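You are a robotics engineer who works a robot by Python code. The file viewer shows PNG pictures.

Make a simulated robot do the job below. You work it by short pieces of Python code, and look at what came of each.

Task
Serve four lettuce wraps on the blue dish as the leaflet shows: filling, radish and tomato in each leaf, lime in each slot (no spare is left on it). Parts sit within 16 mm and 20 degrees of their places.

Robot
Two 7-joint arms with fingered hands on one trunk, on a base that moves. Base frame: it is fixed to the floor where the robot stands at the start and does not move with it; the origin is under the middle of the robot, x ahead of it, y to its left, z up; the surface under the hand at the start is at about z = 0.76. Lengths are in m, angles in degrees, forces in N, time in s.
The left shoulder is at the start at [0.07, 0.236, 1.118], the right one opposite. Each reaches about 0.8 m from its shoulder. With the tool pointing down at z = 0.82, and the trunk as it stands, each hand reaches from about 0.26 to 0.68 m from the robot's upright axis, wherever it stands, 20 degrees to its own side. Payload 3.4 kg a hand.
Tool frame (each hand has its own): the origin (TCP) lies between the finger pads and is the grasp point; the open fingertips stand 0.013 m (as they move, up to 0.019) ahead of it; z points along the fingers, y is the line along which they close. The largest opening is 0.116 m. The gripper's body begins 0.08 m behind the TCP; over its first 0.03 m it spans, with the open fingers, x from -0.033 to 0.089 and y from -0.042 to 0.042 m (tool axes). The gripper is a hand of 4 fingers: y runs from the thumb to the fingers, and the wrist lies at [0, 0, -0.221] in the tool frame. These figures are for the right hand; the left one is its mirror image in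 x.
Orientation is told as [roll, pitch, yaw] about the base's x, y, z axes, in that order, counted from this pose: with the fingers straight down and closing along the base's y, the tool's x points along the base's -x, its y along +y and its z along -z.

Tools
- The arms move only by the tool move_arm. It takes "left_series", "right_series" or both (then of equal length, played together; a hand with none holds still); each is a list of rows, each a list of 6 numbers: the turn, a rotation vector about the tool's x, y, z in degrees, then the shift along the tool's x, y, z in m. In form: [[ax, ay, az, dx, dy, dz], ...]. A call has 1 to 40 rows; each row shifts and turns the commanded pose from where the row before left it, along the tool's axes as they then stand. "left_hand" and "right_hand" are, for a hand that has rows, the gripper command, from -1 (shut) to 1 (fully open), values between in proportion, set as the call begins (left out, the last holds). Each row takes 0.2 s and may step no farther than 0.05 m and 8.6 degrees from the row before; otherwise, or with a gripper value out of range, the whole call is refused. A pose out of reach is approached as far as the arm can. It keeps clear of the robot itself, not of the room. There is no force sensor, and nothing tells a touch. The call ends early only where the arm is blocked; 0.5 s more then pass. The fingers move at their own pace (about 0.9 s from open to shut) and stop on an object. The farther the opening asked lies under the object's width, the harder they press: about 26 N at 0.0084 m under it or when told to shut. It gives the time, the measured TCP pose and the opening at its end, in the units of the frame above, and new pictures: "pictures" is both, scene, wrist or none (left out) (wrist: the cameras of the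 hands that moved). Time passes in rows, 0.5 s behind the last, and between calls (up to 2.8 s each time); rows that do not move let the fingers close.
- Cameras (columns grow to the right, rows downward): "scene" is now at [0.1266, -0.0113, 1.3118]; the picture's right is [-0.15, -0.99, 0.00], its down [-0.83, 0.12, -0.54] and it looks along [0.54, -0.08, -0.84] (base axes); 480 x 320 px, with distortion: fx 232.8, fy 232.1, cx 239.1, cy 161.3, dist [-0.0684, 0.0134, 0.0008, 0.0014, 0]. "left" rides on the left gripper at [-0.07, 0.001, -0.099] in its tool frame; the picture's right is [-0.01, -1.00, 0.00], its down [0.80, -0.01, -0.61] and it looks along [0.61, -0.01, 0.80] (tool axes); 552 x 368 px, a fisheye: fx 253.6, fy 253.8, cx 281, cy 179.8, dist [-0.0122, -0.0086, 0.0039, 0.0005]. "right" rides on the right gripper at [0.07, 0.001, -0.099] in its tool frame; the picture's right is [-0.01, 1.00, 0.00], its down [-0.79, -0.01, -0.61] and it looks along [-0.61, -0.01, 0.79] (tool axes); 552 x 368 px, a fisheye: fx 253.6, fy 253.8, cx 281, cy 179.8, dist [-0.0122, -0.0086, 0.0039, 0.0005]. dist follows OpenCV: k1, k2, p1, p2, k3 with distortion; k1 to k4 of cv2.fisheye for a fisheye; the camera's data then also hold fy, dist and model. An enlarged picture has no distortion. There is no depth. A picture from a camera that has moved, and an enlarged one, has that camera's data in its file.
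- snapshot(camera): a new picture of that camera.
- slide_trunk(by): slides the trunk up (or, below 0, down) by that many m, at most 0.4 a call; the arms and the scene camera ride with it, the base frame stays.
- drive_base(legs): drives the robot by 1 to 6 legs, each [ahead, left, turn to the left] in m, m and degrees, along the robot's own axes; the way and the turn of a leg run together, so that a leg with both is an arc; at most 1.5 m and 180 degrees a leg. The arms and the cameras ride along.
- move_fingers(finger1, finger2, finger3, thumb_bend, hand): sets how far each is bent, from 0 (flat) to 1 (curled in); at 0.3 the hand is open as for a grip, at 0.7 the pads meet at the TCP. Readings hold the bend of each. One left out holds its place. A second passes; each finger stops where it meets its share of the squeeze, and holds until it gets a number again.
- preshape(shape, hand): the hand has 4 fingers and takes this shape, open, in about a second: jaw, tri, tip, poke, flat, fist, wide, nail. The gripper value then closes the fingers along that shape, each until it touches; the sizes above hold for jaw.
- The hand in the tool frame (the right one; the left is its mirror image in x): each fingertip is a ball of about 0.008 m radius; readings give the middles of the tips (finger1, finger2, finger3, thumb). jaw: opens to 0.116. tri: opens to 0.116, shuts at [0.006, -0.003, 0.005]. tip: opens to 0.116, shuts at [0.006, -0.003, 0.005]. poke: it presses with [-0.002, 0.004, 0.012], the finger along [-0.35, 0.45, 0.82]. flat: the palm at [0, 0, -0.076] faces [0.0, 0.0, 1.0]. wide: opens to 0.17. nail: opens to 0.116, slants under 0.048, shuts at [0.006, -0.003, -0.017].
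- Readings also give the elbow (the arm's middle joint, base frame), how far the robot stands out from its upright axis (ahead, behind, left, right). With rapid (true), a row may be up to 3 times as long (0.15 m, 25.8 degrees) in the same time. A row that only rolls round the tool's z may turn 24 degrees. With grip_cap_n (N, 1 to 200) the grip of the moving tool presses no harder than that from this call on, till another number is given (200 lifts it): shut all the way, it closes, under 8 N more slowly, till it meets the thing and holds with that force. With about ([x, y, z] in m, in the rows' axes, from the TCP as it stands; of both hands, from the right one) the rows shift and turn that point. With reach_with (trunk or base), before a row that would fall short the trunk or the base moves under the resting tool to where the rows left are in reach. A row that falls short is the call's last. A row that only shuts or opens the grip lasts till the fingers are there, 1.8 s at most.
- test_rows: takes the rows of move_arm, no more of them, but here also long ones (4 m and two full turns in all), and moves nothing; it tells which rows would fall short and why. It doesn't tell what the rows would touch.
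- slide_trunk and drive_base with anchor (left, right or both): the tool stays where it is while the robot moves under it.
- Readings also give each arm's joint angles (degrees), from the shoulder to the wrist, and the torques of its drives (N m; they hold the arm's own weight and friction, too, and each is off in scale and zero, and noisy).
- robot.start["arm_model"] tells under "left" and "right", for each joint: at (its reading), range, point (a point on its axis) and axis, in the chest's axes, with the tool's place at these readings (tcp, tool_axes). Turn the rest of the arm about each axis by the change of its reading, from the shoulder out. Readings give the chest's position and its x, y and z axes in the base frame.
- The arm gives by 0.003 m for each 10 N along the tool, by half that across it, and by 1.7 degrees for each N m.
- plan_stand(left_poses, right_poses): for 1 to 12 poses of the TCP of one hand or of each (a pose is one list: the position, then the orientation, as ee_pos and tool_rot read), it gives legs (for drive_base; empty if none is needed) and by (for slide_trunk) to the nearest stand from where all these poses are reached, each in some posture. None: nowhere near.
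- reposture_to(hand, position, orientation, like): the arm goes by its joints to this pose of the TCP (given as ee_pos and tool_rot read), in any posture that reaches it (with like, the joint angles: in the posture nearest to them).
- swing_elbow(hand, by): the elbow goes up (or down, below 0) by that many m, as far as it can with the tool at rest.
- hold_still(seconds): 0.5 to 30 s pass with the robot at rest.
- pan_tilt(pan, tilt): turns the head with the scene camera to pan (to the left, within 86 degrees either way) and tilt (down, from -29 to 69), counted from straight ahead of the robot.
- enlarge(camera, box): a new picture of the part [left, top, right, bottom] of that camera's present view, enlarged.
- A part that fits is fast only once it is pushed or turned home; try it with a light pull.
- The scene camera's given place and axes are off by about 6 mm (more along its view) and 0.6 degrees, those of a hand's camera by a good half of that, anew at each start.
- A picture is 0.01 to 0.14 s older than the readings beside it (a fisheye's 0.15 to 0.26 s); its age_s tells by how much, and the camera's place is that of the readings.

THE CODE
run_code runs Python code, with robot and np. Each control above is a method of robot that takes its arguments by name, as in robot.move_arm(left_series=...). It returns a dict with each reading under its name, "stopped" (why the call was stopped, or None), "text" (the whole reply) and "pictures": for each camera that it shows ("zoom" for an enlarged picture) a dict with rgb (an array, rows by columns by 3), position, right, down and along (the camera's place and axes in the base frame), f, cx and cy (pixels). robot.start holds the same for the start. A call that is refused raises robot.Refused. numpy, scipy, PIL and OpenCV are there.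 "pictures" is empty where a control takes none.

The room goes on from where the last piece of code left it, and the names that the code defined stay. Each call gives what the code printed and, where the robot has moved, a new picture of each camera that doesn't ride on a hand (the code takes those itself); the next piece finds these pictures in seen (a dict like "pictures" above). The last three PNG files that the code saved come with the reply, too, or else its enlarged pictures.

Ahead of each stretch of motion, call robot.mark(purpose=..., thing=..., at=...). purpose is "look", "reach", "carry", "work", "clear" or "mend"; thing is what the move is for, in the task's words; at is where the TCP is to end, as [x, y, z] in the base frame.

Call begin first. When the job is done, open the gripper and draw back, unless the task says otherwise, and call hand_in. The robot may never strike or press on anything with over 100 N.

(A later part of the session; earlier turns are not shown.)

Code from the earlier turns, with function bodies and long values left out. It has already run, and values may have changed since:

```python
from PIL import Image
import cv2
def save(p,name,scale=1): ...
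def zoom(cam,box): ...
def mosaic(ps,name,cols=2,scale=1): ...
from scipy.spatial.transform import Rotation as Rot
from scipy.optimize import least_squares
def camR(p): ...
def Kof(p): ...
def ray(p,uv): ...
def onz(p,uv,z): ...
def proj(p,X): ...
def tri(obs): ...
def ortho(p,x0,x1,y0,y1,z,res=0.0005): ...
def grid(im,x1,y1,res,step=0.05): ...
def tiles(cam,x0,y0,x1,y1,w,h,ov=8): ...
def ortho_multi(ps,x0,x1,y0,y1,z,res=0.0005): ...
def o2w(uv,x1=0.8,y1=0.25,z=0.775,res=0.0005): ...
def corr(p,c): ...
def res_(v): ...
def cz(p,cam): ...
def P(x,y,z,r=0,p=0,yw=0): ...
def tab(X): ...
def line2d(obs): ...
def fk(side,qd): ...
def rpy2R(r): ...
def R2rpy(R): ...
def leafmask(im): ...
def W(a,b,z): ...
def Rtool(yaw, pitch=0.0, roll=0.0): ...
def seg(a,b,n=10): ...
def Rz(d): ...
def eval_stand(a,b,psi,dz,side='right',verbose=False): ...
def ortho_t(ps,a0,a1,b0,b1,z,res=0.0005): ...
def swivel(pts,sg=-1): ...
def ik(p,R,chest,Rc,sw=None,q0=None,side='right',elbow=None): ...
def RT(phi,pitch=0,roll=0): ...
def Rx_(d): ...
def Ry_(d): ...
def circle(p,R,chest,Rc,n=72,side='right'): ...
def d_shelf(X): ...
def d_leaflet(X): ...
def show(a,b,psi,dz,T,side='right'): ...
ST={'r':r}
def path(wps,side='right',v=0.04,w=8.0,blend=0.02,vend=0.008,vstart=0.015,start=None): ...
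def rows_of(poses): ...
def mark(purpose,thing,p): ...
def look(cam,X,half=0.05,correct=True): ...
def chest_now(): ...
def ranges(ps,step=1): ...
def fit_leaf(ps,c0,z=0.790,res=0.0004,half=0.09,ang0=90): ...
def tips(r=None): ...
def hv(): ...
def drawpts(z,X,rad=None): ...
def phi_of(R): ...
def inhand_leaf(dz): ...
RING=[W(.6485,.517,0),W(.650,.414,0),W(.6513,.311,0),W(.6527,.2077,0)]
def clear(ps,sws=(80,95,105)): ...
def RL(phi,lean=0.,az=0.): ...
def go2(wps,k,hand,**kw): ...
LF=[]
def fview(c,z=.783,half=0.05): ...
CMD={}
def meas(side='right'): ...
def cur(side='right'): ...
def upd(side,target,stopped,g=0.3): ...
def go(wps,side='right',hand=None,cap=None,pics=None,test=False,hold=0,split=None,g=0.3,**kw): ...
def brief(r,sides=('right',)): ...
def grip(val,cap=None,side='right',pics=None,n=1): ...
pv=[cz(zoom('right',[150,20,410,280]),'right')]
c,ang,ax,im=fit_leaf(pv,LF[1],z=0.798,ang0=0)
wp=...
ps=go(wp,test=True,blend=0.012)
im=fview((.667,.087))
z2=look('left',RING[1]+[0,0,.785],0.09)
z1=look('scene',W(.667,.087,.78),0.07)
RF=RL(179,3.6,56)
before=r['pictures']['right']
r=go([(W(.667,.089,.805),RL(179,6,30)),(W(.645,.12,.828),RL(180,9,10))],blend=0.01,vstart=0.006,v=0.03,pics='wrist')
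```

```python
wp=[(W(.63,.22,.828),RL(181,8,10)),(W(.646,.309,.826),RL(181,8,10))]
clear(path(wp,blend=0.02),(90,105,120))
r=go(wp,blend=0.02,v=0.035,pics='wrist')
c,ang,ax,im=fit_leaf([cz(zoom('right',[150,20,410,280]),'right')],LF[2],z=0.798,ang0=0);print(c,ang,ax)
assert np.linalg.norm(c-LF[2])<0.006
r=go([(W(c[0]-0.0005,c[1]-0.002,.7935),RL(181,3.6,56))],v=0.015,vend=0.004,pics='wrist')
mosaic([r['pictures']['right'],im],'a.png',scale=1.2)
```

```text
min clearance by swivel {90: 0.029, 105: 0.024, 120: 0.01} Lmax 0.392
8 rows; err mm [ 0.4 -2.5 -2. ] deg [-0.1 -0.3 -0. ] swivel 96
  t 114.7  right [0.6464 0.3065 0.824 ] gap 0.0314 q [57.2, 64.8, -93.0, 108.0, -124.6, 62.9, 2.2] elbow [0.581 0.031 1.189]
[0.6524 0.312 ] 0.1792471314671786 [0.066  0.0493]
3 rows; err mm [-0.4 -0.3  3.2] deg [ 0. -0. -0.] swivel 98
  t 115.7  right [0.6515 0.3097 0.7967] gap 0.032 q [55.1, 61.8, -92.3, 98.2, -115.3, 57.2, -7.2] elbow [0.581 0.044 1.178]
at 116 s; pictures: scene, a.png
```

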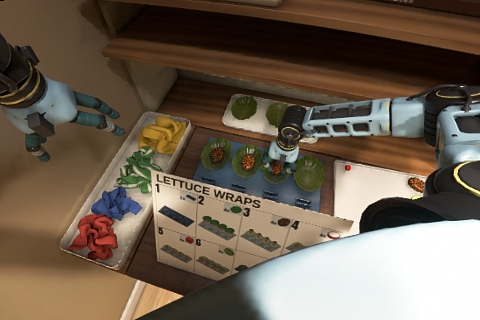

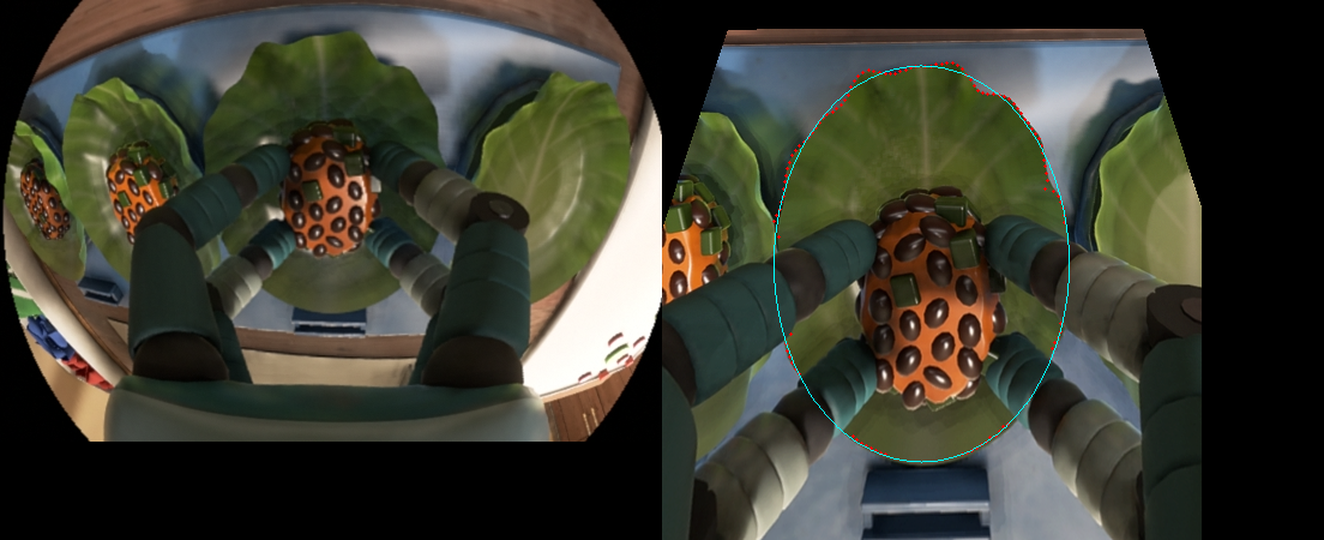

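```python
mark('clear','filling',W(.64,.30,.825))
r=grip(-0.5)
r=go([(W(.650,.308,.822),RL(181,8,10)),(W(.635,.27,.832),RL(160,10,0))],blend=0.01,vstart=0.008)
def drive(legs):
    r=robot.drive_base(legs=legs);ST['r']=r;CMD.clear();print(r['robot x, y, heading'],tab(r['chest position']));brief(r);return r
mark('reach','filling',W(.708,-.158,.785))
r=drive([[0,0,-24.0]])
z1=look('scene',W(.65,.365,.78),0.2);z3=look('right',W(.708,-.158,.775),0.08)
mosaic([z1,z3],'a.png',scale=1.4)
```

```text
t 117.2  right [0.6511 0.3106 0.7941] gap 0.0403 q [55.0, 61.5, -92.3, 97.9, -115.5, 57.2, -7.0] elbow [0.582 0.046 1.174]
   tips [[0.0186, 0.0271, 0.004], [-0.0194, 0.0265, 0.0047], [-0.0187, -0.0271, 0.0027], [0.0197, -0.0263, 0.0029]]
7 rows; err mm [ 2.   0.  -2.9] deg [-0.3  0.   0.3] swivel 98
  t 119.2  right [0.637  0.27   0.8291] gap 0.0426 q [53.0, 71.3, -90.9, 114.8, -129.4, 63.8, 24.7] elbow [0.57  0.006 1.196]
[0.1758, 0.2516, 7.4] [0.1379 0.2778 1.2669]
  t 120.9  right [0.5935 0.0694 0.8291] gap 0.0426 q [53.0, 71.3, -90.9, 114.7, -129.3, 63.9, 24.6] elbow [ 0.426 -0.147  1.198]
at 121 s; pictures: scene, a.png
```

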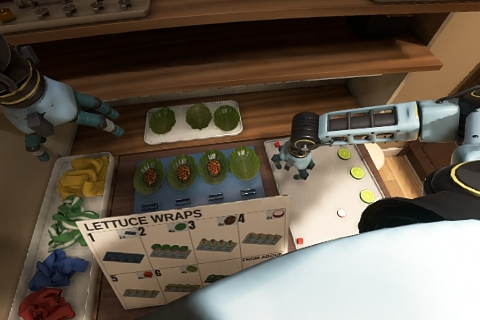

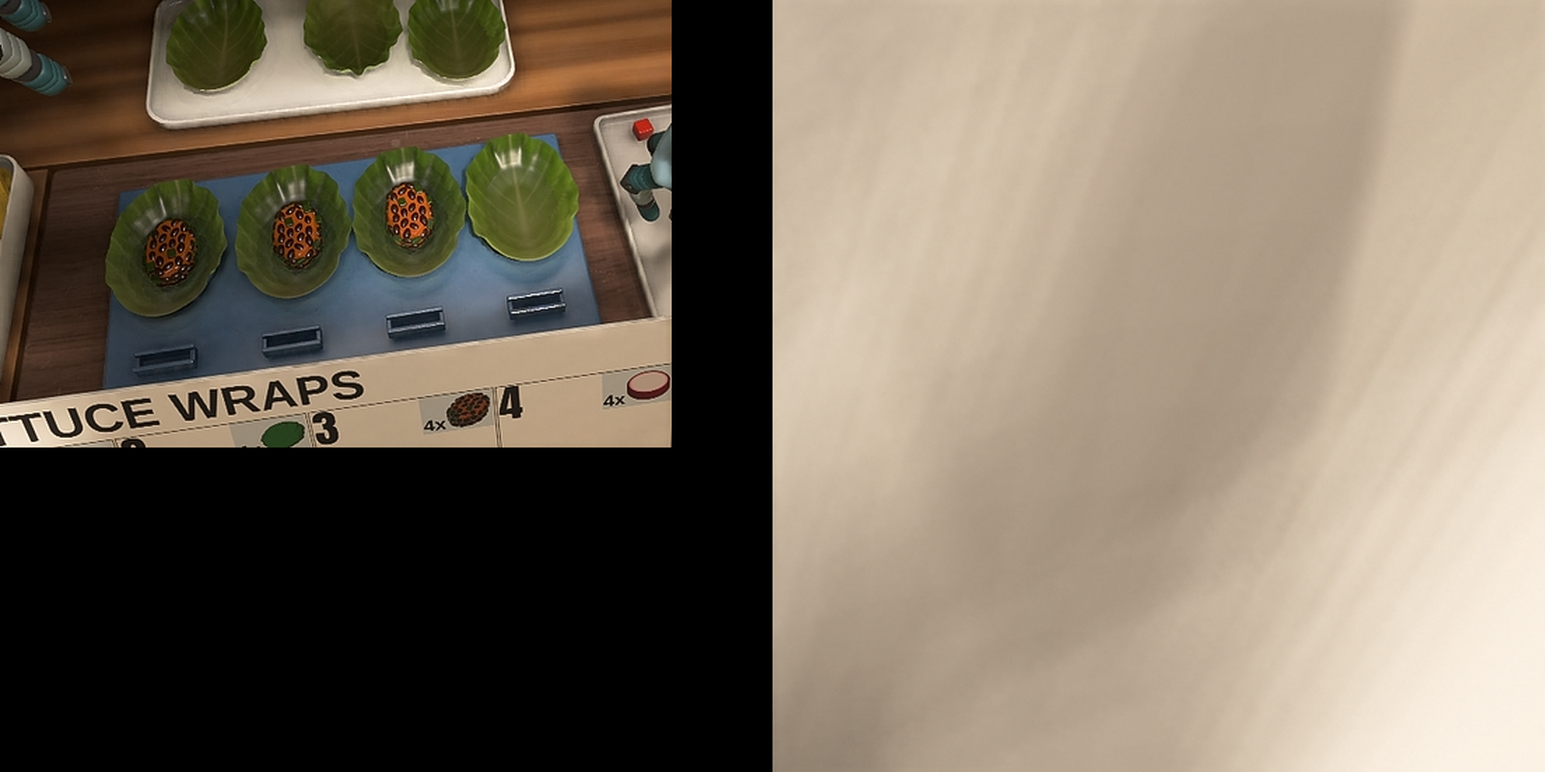

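```python
wp=[(W(.66,-.09,.822),RL(85,12,-20)),(W(.704,-.157,.812),RL(70,12,-20))]
ps=go(wp,test=True,blend=0.02);clear(ps,(80,100,120,135))
clear(path([(W(.708,-.158,.784),RL(70,5,-20))],start=ps[-1]),(80,100,120,135))
r=go(wp,blend=0.02,pics='wrist')
im=fview((.708,-.158),half=0.06)
p,R=cur();z1=look('scene',p+[0,0,.12],0.18)
mosaic([r['pictures']['right'],im,z1],'a.png',scale=1.2)
```

```text
12 rows: every row is in reach
min clearance by swivel {80: 0.022, 100: 0.017, 120: 0.012, 135: 0.009} Lmax 0.506
min clearance by swivel {80: 0.007, 100: 0.003, 120: -0.002, 135: -0.005} Lmax 0.545
12 rows; err mm [2.  0.5 1.2] deg [ 0.3 -0.1  0.2] swivel 112
  t 123.8  right [ 0.706  -0.1565  0.8132] gap 0.0426 q [47.1, 75.6, -81.7, 71.4, -97.2, 44.9, 35.8] elbow [ 0.408 -0.16   1.206]
at 124 s; pictures: scene, a.png
```

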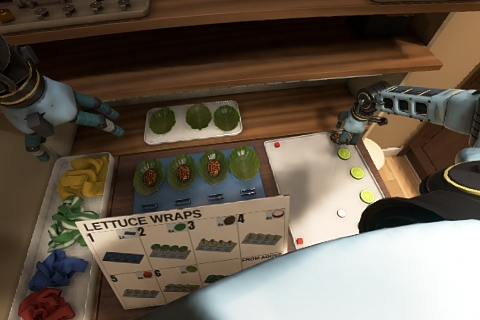

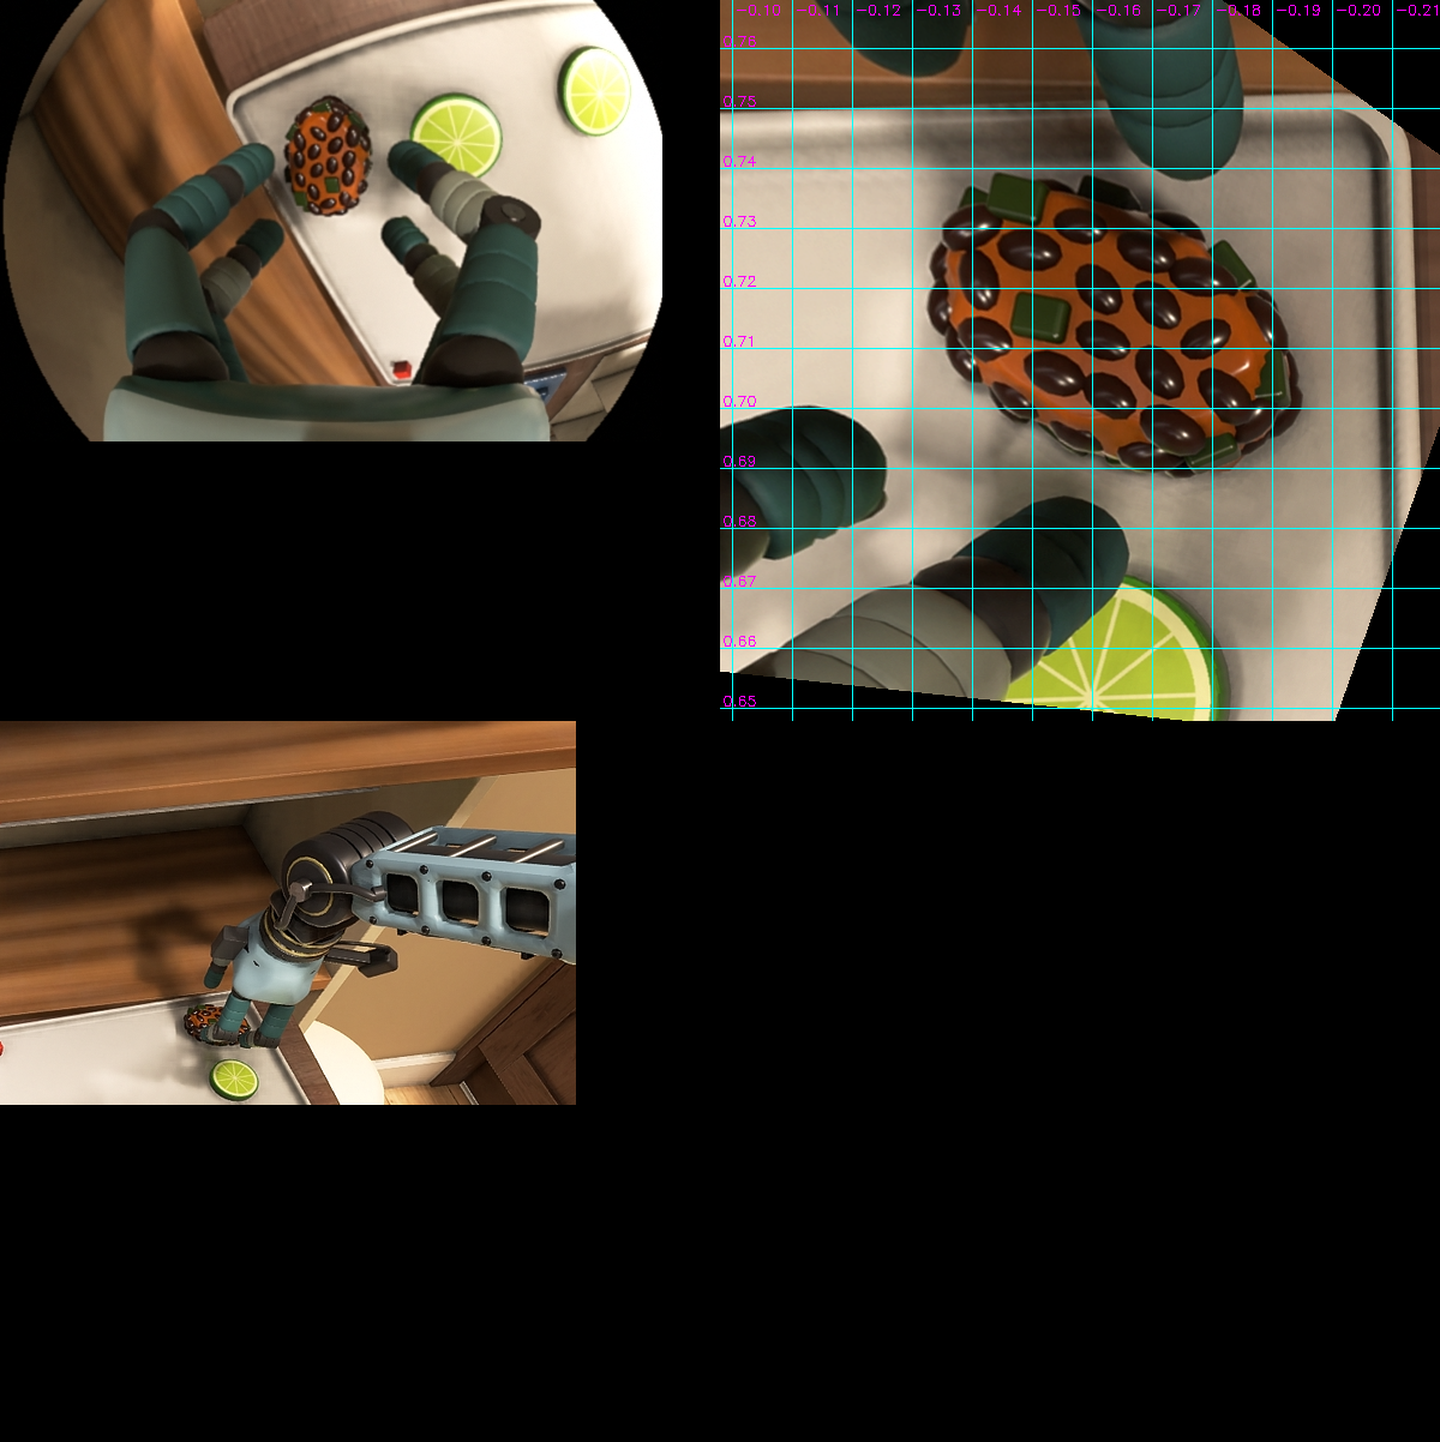

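```python
RF=RL(70,7,-20)
r=go([(W(.7115,-.162,.782),RF)],vend=0.004,v=0.02);print(tab(tips()))
r=grip(-0.9,cap=8,pics='wrist',n=2);before=r['pictures']['right'];pg=meas()[0]
mark('carry','filling',RING[3]+[0,0,.791])
r=go([(W(.708,-.16,.80),RL(70,11,-20)),(W(.66,-.08,.825),RL(95,10,-10))],blend=0.01,vstart=0.006,v=0.03,pics='wrist');print(r['right_fingertips'])
mosaic([before,r['pictures']['right']],'a.png',cols=2,scale=1.3)
```

```text
3 rows; err mm [0.2 0.2 2.6] deg [0.1 0.2 0.2] swivel 110
  t 124.8  right [ 0.7117 -0.1618  0.7846] gap 0.0426 q [46.5, 66.0, -80.3, 54.9, -89.4, 49.0, 24.0] elbow [ 0.433 -0.132  1.179]
[[ 0.6789 -0.1701  0.7757]
 [ 0.6907 -0.1343  0.7766]
 [ 0.7461 -0.1544  0.7852]
 [ 0.7332 -0.1895  0.7838]]
  t 126.2  right [ 0.7121 -0.1619  0.7841] gap 0.0312 q [46.4, 66.1, -80.4, 55.0, -89.6, 48.7, 24.2] elbow [ 0.433 -0.132  1.179]
   tips [[0.0194, 0.0229, 0.0058], [-0.0188, 0.023, 0.0043], [-0.019, -0.0249, 0.0039], [0.0188, -0.0221, 0.0036]]
6 rows; err mm [-1.2  0.8 -3.6] deg [-0.1  0.1  0.1] swivel 110
  t 128.0  right [ 0.6588 -0.0792  0.8214] gap 0.0307 q [46.5, 81.0, -82.6, 93.1, -108.8, 47.6, 31.3] elbow [ 0.395 -0.174  1.221]
[[0.0194, 0.0229, 0.0058], [-0.0188, 0.023, 0.0043], [-0.019, -0.0249, 0.0039], [0.0193, -0.0208, 0.0038]]
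at 128 s; pictures: scene, a.png
```

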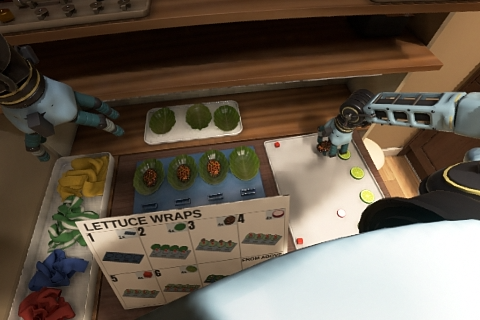

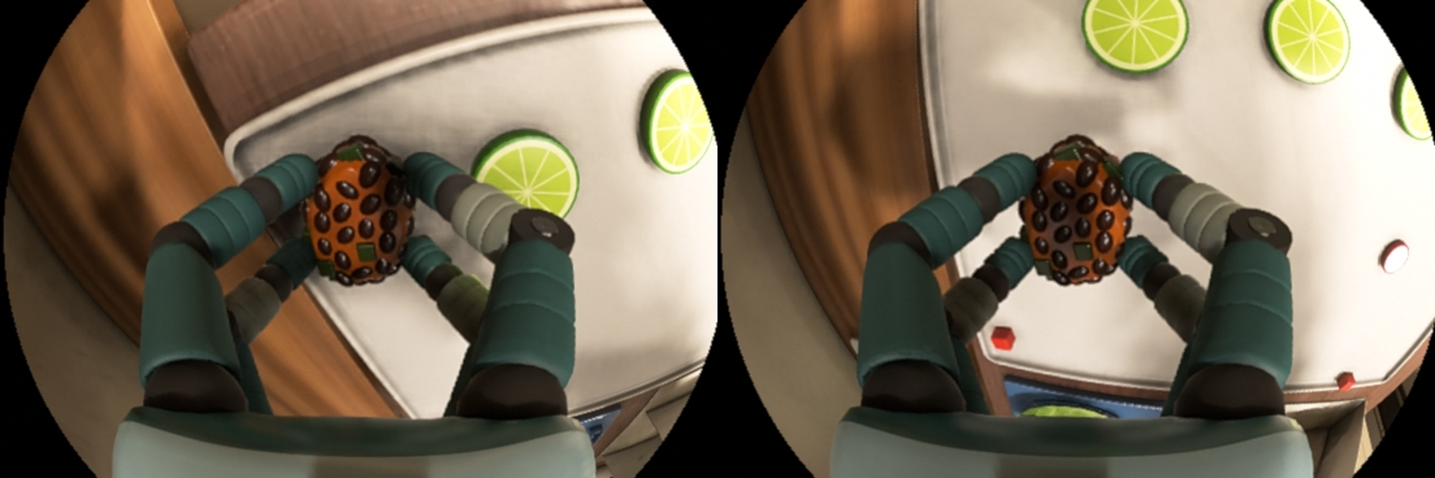

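```python
wp=[(W(.625,.08,.828),RL(150,8,10)),(W(.646,.203,.827),RL(180.5,8,30))]
clear(path(wp,blend=0.02),(85,100,115))
r=go(wp,blend=0.02,v=0.04,pics='wrist')
c,ang,ax,im=fit_leaf([cz(zoom('right',[150,20,410,280]),'right')],LF[3],z=0.798,ang0=0);print(c,ang,ax)
assert np.linalg.norm(c-LF[3])<0.007
r=go([(W(c[0]-0.0005,c[1]-0.001,.792),RL(180.5,5,75))],v=0.015,vend=0.004,pics='wrist')
mosaic([r['pictures']['right'],im],'a.png',scale=1.2)
```

```text
min clearance by swivel {85: 0.039, 100: 0.035, 115: 0.032} Lmax 0.442
14 rows; err mm [ 0.6  1.8 -1.7] deg [ 0.2  0.  -0. ] swivel 89
  t 131.4  right [0.6466 0.2048 0.8253] gap 0.0313 q [60.3, 48.7, -91.2, 96.4, -118.7, 62.9, -20.0] elbow [ 0.49  -0.063  1.166]
[0.6521 0.2076] -1.0727851027253015 [0.0662 0.0494]
4 rows; err mm [-0.2  1.9  2.9] deg [ 0.2 -0.2 -0.1] swivel 90
  t 132.7  right [0.6513 0.2085 0.7949] gap 0.0312 q [58.2, 43.3, -90.6, 84.6, -111.2, 61.0, -28.9] elbow [ 0.491 -0.038  1.151]
at 133 s; pictures: scene, a.png
```

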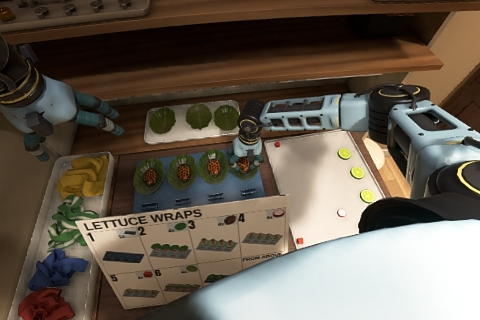

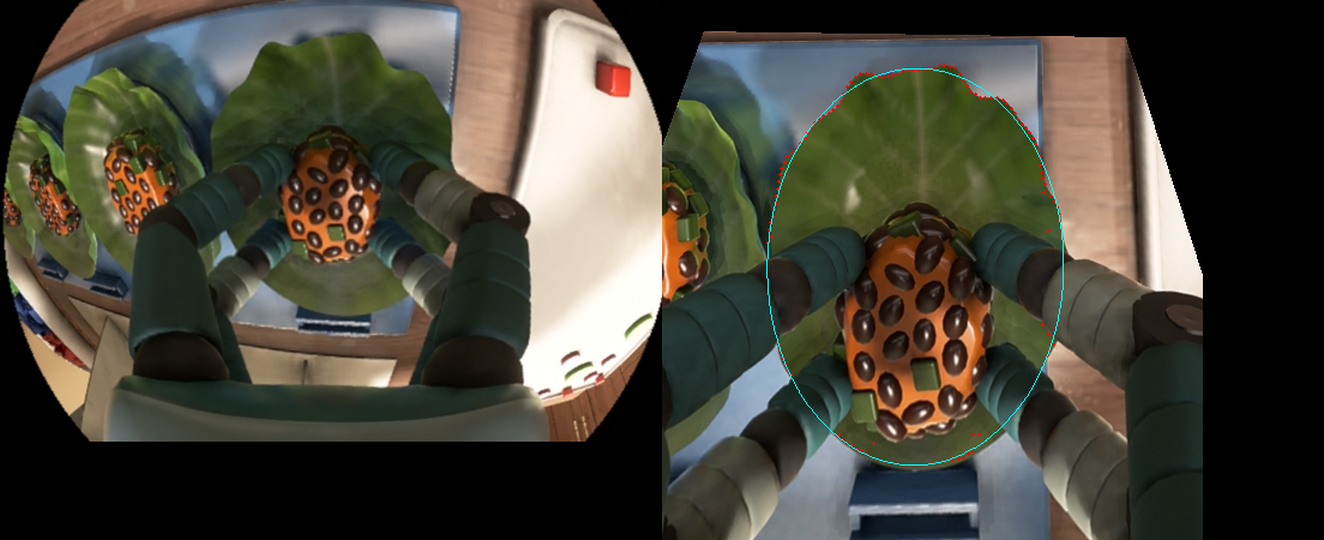

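```python
mark('clear','filling',W(.65,.205,.825))
r=grip(-0.5)
mark('reach','radish',W(.329,-.092,.77))
wp=[(W(.650,.207,.823),RL(180,8,30)),(W(.60,.10,.835),RL(150,6,0)),(W(.47,-.06,.83),RL(90,0,0))]
r=go(wp,blend=0.012,vstart=0.008)
r=robot.preshape(shape='nail',hand='right');ST['r']=r;print(r['right_fingertips'],r['right_finger_gap'],r['right_bend'])
wp=[(W(.335,-.092,.805),RL(60,0,0))]
go(wp,test=True)
z1=look('scene',W(.65,.365,.78),0.2);p,R=cur();z2=look('scene',p+[0,0,.03],0.1)
mosaic([z1,z2,robot.snapshot(camera='right')['pictures']['right']],'a.png',scale=1.3)
```

```text
t 134.2  right [0.6516 0.2086 0.7947] gap 0.0411 q [58.2, 43.3, -90.6, 84.6, -111.3, 61.0, -28.8] elbow [ 0.491 -0.038  1.151]
   tips [[0.0188, 0.0269, 0.004], [-0.0195, 0.0273, 0.0048], [-0.0186, -0.0277, 0.0043], [0.0182, -0.0274, 0.0047]]
16 rows; err mm [-0.1 -1.4  1.4] deg [-0.2  0.3 -0. ] swivel 126
  t 138.2  right [ 0.4699 -0.0614  0.8314] gap 0.042 q [41.1, 101.5, -94.2, 125.0, -118.5, 43.5, 51.6] elbow [ 0.323 -0.201  1.282]
[[0.0189, 0.0653, 0.0046], [-0.019, 0.065, 0.0045], [-0.0191, -0.0643, 0.0044], [0.0186, -0.0654, 0.0048]] 0.1156 [0.31, 0.31, 0.31, 0.29]
7 rows: every row is in reach
at 139 s; pictures: scene, a.png
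```

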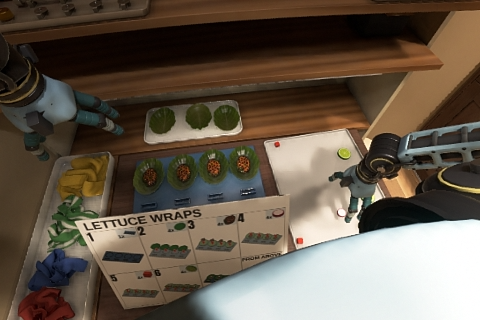

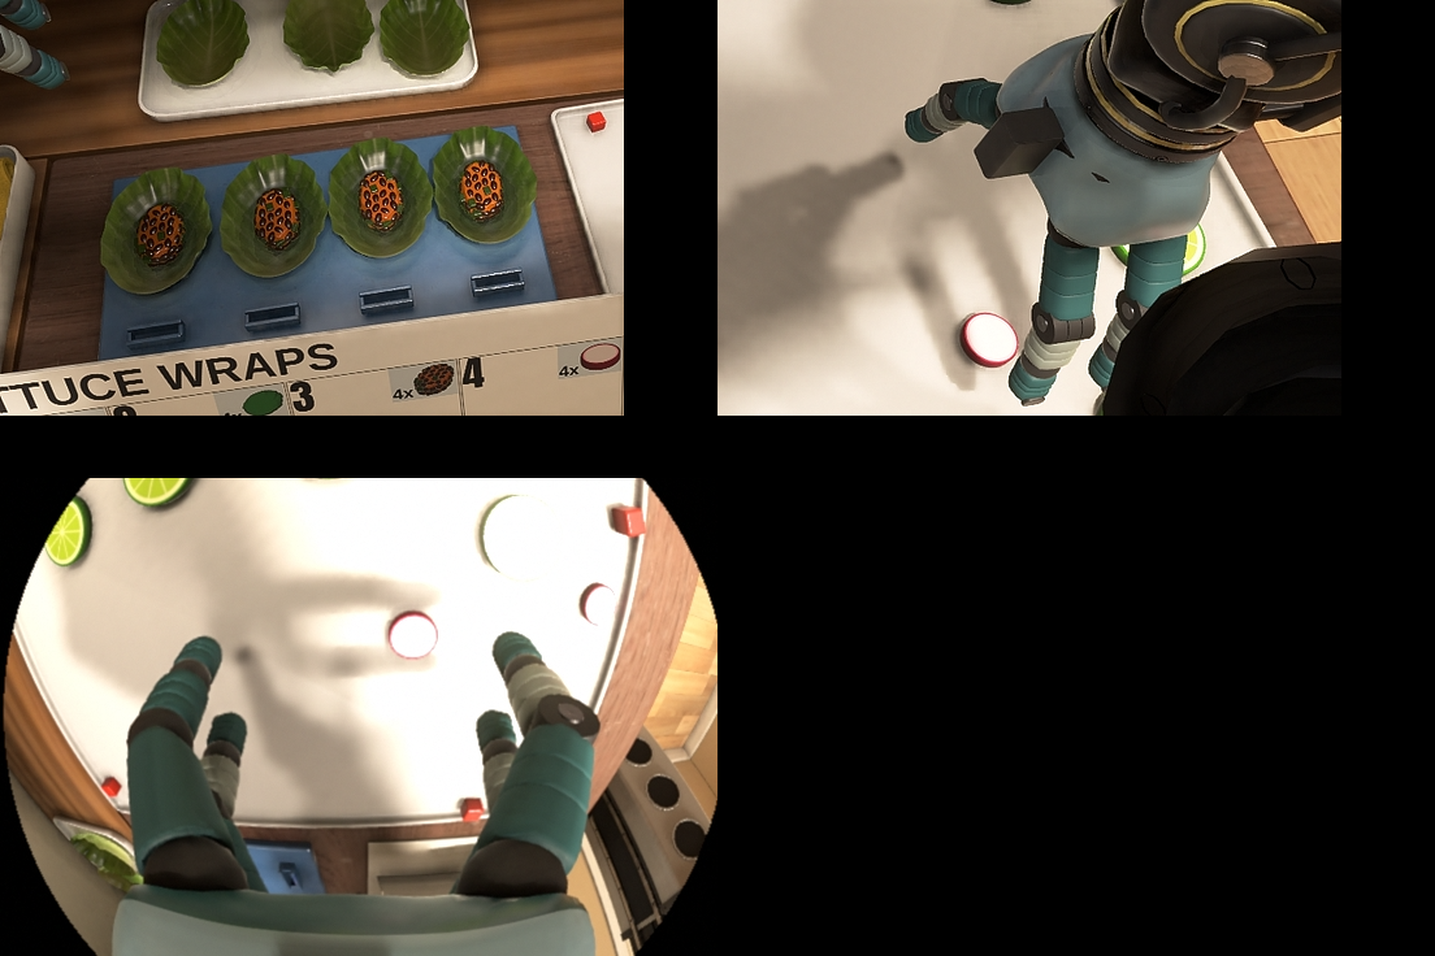

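```python
mark('reach','radish',W(.442,-.065,.765))
r=go([(W(.442,-.065,.805),RL(60,0,0))],hand=-0.36,pics='wrist');print(r['right_fingertips'],r['right_bend'])
p,R=cur();z2=look('scene',p+[0,0,.03],0.1);z3=look('right',W(.442,-.065,.775),0.08);z4=look('left',p+[0,0,.03],0.1)
mosaic([r['pictures']['right'],z2,z3,z4],'a.png',scale=1.3)
```

```text
7 rows; err mm [-0.7 -2.  -0.7] deg [ 0.  -0.1 -0. ] swivel 133
  t 141.1  right [ 0.4413 -0.067   0.8043] gap 0.0364 q [39.5, 100.1, -100.3, 124.1, -127.7, 37.8, 88.2] elbow [ 0.328 -0.198  1.276]
[[0.0188, 0.0247, -0.0171], [-0.0185, 0.0252, -0.0157], [-0.0191, -0.025, -0.0163], [0.0194, -0.0258, -0.0173]] [0.61, 0.61, 0.61, 0.48]
at 141 s; pictures: scene, a.png
```

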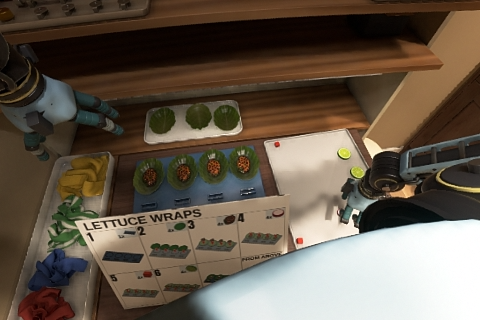

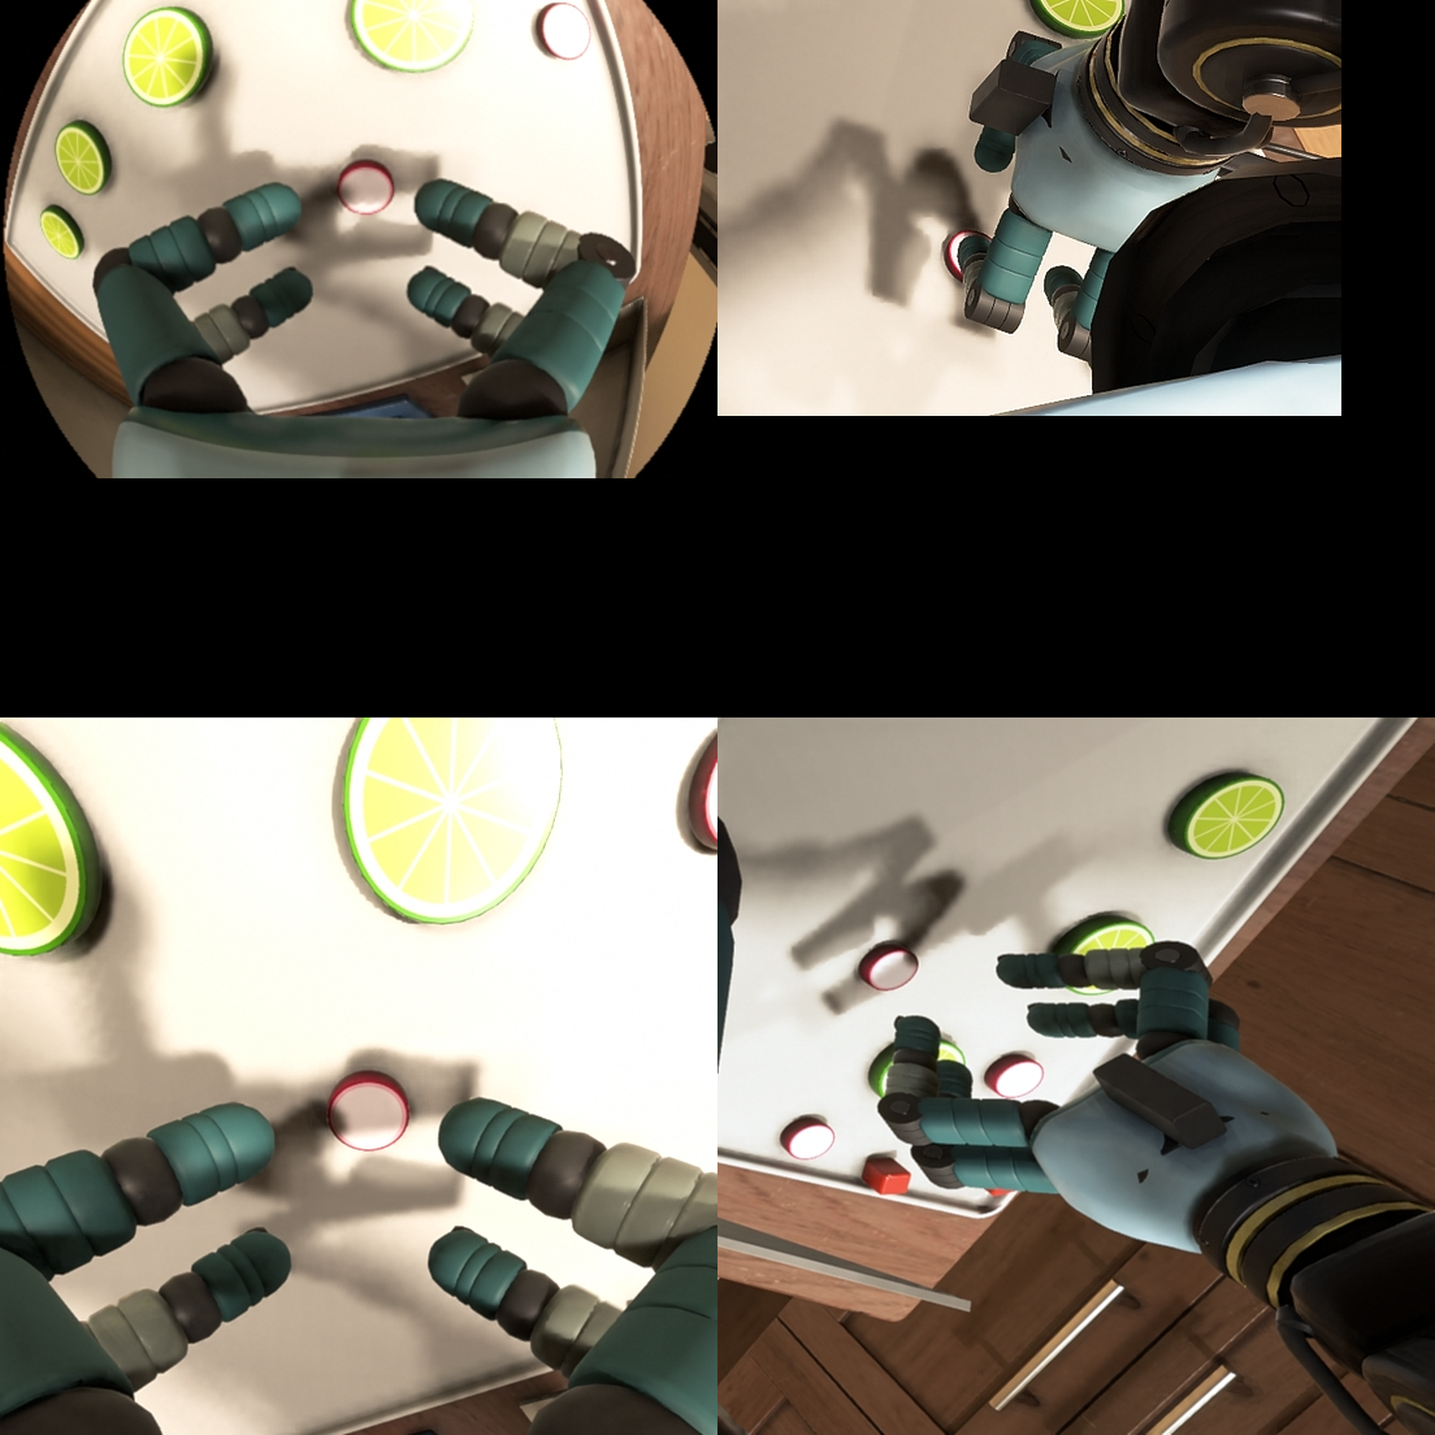

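```python
zraw=zoom('right',[190,100,360,270]);zc_=cz(zraw,'right')
im=np.asarray(zraw['rgb']).astype(np.uint8).copy();im=cv2.resize(im,None,fx=2,fy=2,interpolation=cv2.INTER_CUBIC)
p,R=meas()
nom=np.array([[.019,.0252,-.0166],[-.019,.0252,-.0166],[-.019,-.0252,-.0166],[.019,-.0252,-.0166]])
for q_,col in ((zc_,(0,255,255)),(zraw,(255,0,255))):
    for t in p+nom@R.T:
        uv=proj(q_,t)*2+0.5;d=(t-q_['position'])@camR(q_)[:,2];cv2.circle(im,(int(uv[0]),int(uv[1])),int(2*q_['f']*0.008/d),col,1)
Image.fromarray(im).save('a.png')
Rv=[zc_]+[look('right',W(a_,b_,.773),0.035) for a_,b_ in ((.482,-.168),(.388,-.122),(.569,-.17),(.329,-.092))]
Image.fromarray(grid(ortho_t(Rv,.30,.60,-.21,-.03,.773,0.00025),.60,-.03,0.00025,0.02)).save('b.png')
print(tab(zc_['position']))
```

```text
[ 0.4028 -0.1272  0.9018]
at 141 s; pictures: a.png, b.png
```

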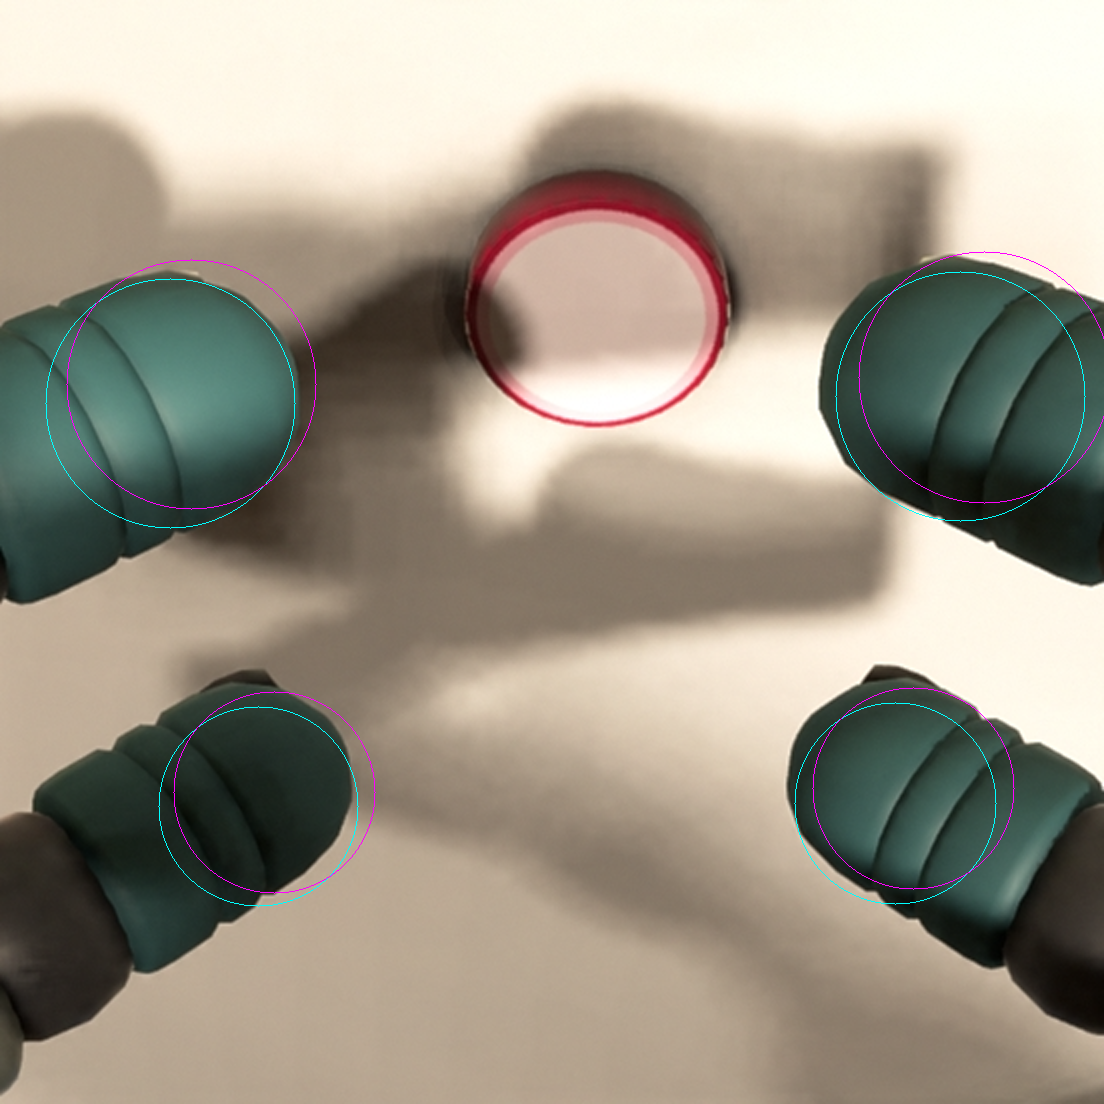

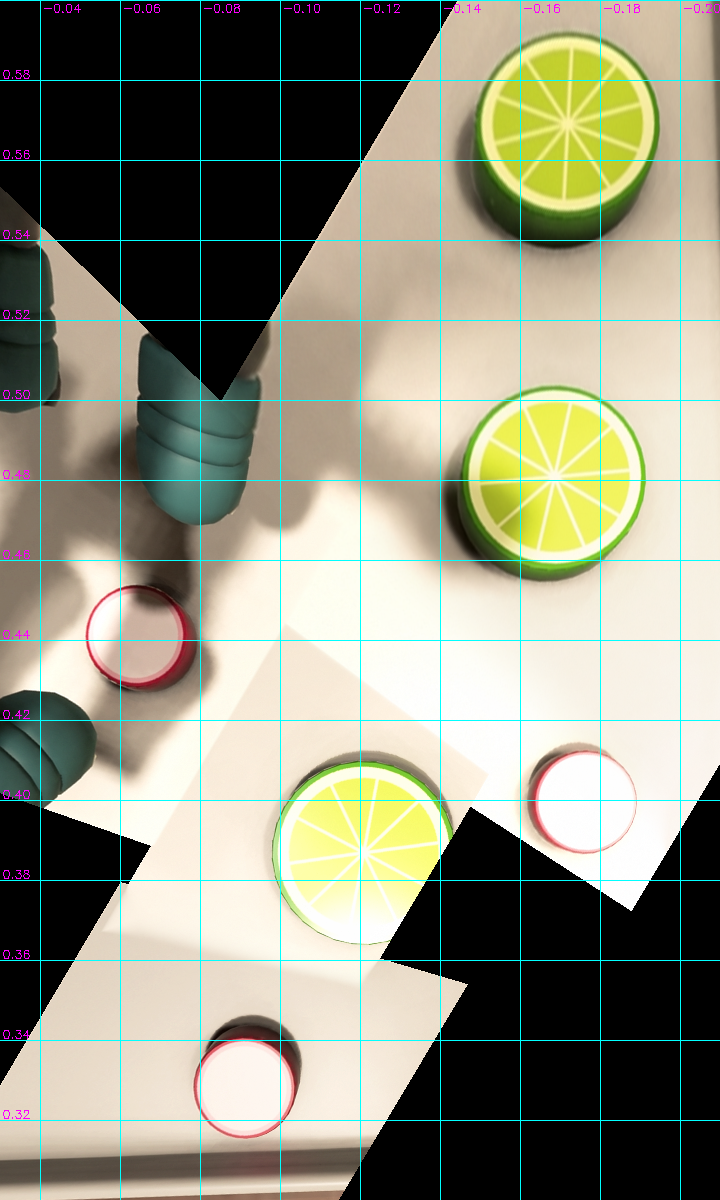

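```python
TN=np.array([0.019,0,-0.0165])
def PT(a,b,z,R,T=None): 
    T=TN if T is None else T
    return (W(a,b,z)-R@T,R)
Rr=RL(60,8,60)
r=go([PT(.441,-.064,.783,Rr),PT(.441,-.064,.7735,Rr)],blend=0.008,v=0.02,vend=0.003,pics='wrist');print(tab(tips()),r['right_fingertips'])
zz=cz(zoom('right',[200,100,350,250]),'right')
mosaic([r['pictures']['right'],zz],'a.png',scale=1.3)
```

```text
4 rows; err mm [-0.9  0.1  2.2] deg [-0.3 -0.   0.1] swivel 139
  t 142.5  right [ 0.4507 -0.0456  0.762 ] gap 0.036 q [37.4, 92.2, -104.0, 115.6, -134.6, 25.0, 94.8] elbow [ 0.352 -0.193  1.248]
[[ 0.4188 -0.0514  0.7763]
 [ 0.4362 -0.0184  0.7805]
 [ 0.4807 -0.0444  0.7808]
 [ 0.4622 -0.0771  0.7766]] [[0.0188, 0.0247, -0.0171], [-0.0187, 0.026, -0.0162], [-0.0184, -0.0255, -0.0164], [0.0194, -0.0258, -0.0173]]
at 143 s; pictures: scene, a.png
```

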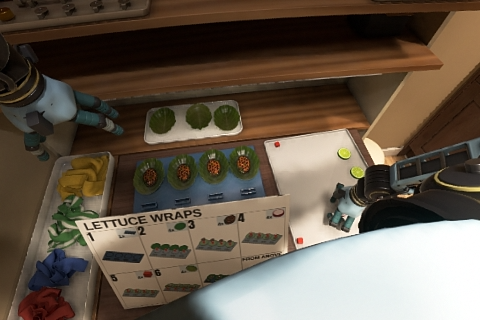

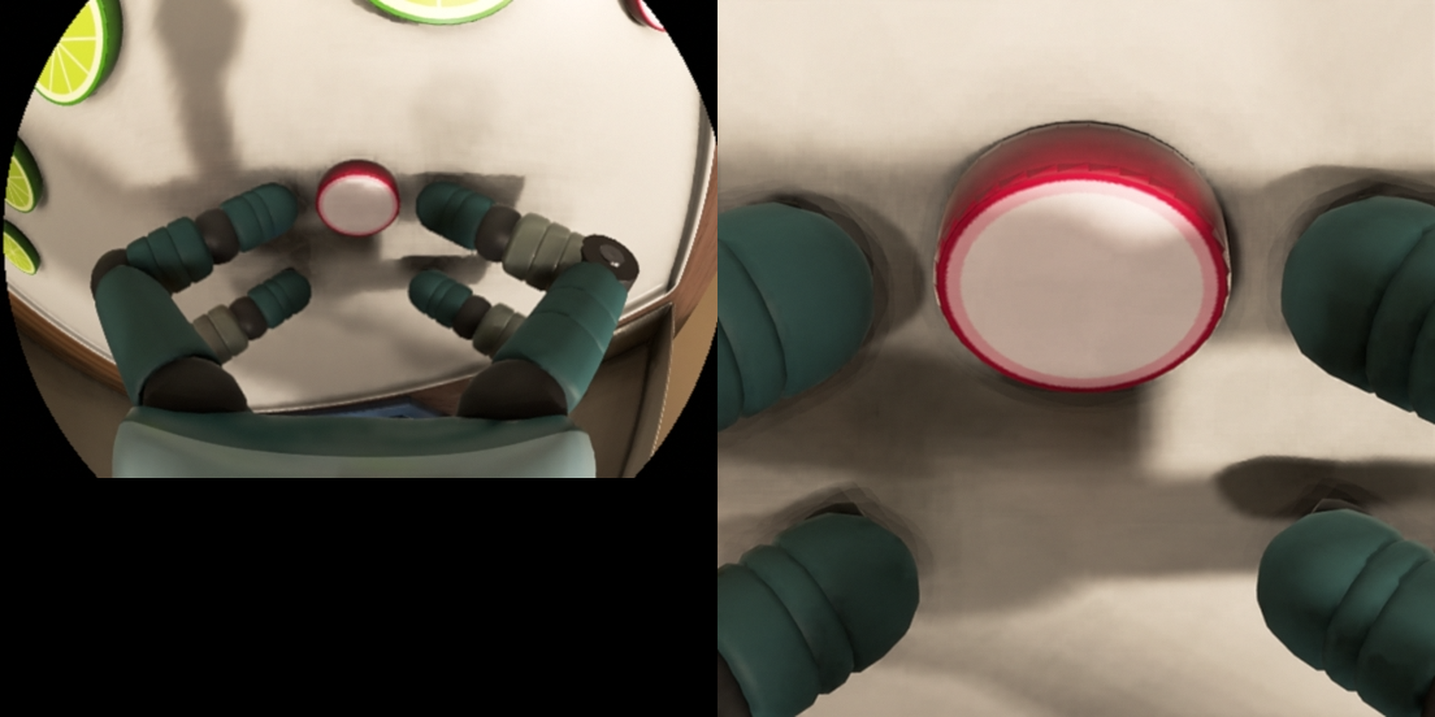

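```python
def fit_disc(z,pts,dia,X0,n=(0,0,1.)):
    """pts on the top edge; returns centre for a disc with normal n and given diameter"""
    n=np.array(n,float);d=ray(z,pts);o=np.array(z['position'])
    def f(X):
        t=((X-o)@n)/(d@n);Q=o+d*t[:,None];return np.linalg.norm(Q-X,axis=1)-dia/2
    so=least_squares(f,X0,x_scale=0.01);return so.x,np.abs(so.fun).max()
pts=(np.array([(938,282),(1229,285),(1085,391),(1083,171),(980,208),(1187,205),(985,362),(1185,362)])-[718,0])/1.3
X,e=fit_disc(zz,pts,0.0248,W(.441,-.064,.773));p,R=meas();print(tab(X),e,'tool',R.T@(X-p), 'tip mid',tab(p+R@TN))
print(ST['r']['right_joint torques'])
```

```text
[ 0.4423 -0.0636  0.7741] 0.0002647296409166045 tool [ 0.018  -0.0018 -0.0147] tip mid [ 0.4401 -0.0638  0.7758]
[2.08, 6.21, 1.63, 1.77, 0.02, 0.11, 0.03]
at 143 s; pictures: none, as the robot has not moved
```

```python
r=grip(-1,cap=5,pics='wrist',n=2);b1=cz(zoom('right',[200,100,350,250]),'right')
mark('carry','radish',RING[3]+[0,0,.79])
p,R=cur()
r=go([(p+[0,0,.024],R)],v=0.008,vstart=0.006,pics='wrist');print(r['right_fingertips'])
b2=cz(zoom('right',[200,100,350,250]),'right')
mosaic([b1,b2,look('left',p+R@TN+[0,0,.024],0.04)],'a.png',cols=3)
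```

```text
t 143.6  right [ 0.4508 -0.0454  0.762 ] gap 0.0191 q [37.4, 92.2, -104.0, 115.6, -134.6, 25.0, 94.8] elbow [ 0.352 -0.193  1.248]
   tips [[0.0191, 0.0186, -0.0167], [-0.0188, 0.0139, -0.0169], [-0.0183, -0.0149, -0.017], [0.0192, -0.0194, -0.0168]]
4 rows; err mm [ 0.1 -0.1 -1.8] deg [-0. -0. -0.] swivel 137
  t 145.0  right [ 0.4513 -0.0457  0.783 ] gap 0.0046 q [37.9, 96.4, -102.3, 119.8, -131.4, 26.7, 91.4] elbow [ 0.337 -0.197  1.26 ]
[[0.0188, 0.0109, -0.0181], [-0.0186, 0.0071, -0.0159], [-0.0192, -0.0063, -0.016], [0.0185, -0.0131, -0.0166]]
at 145 s; pictures: scene, a.png
```

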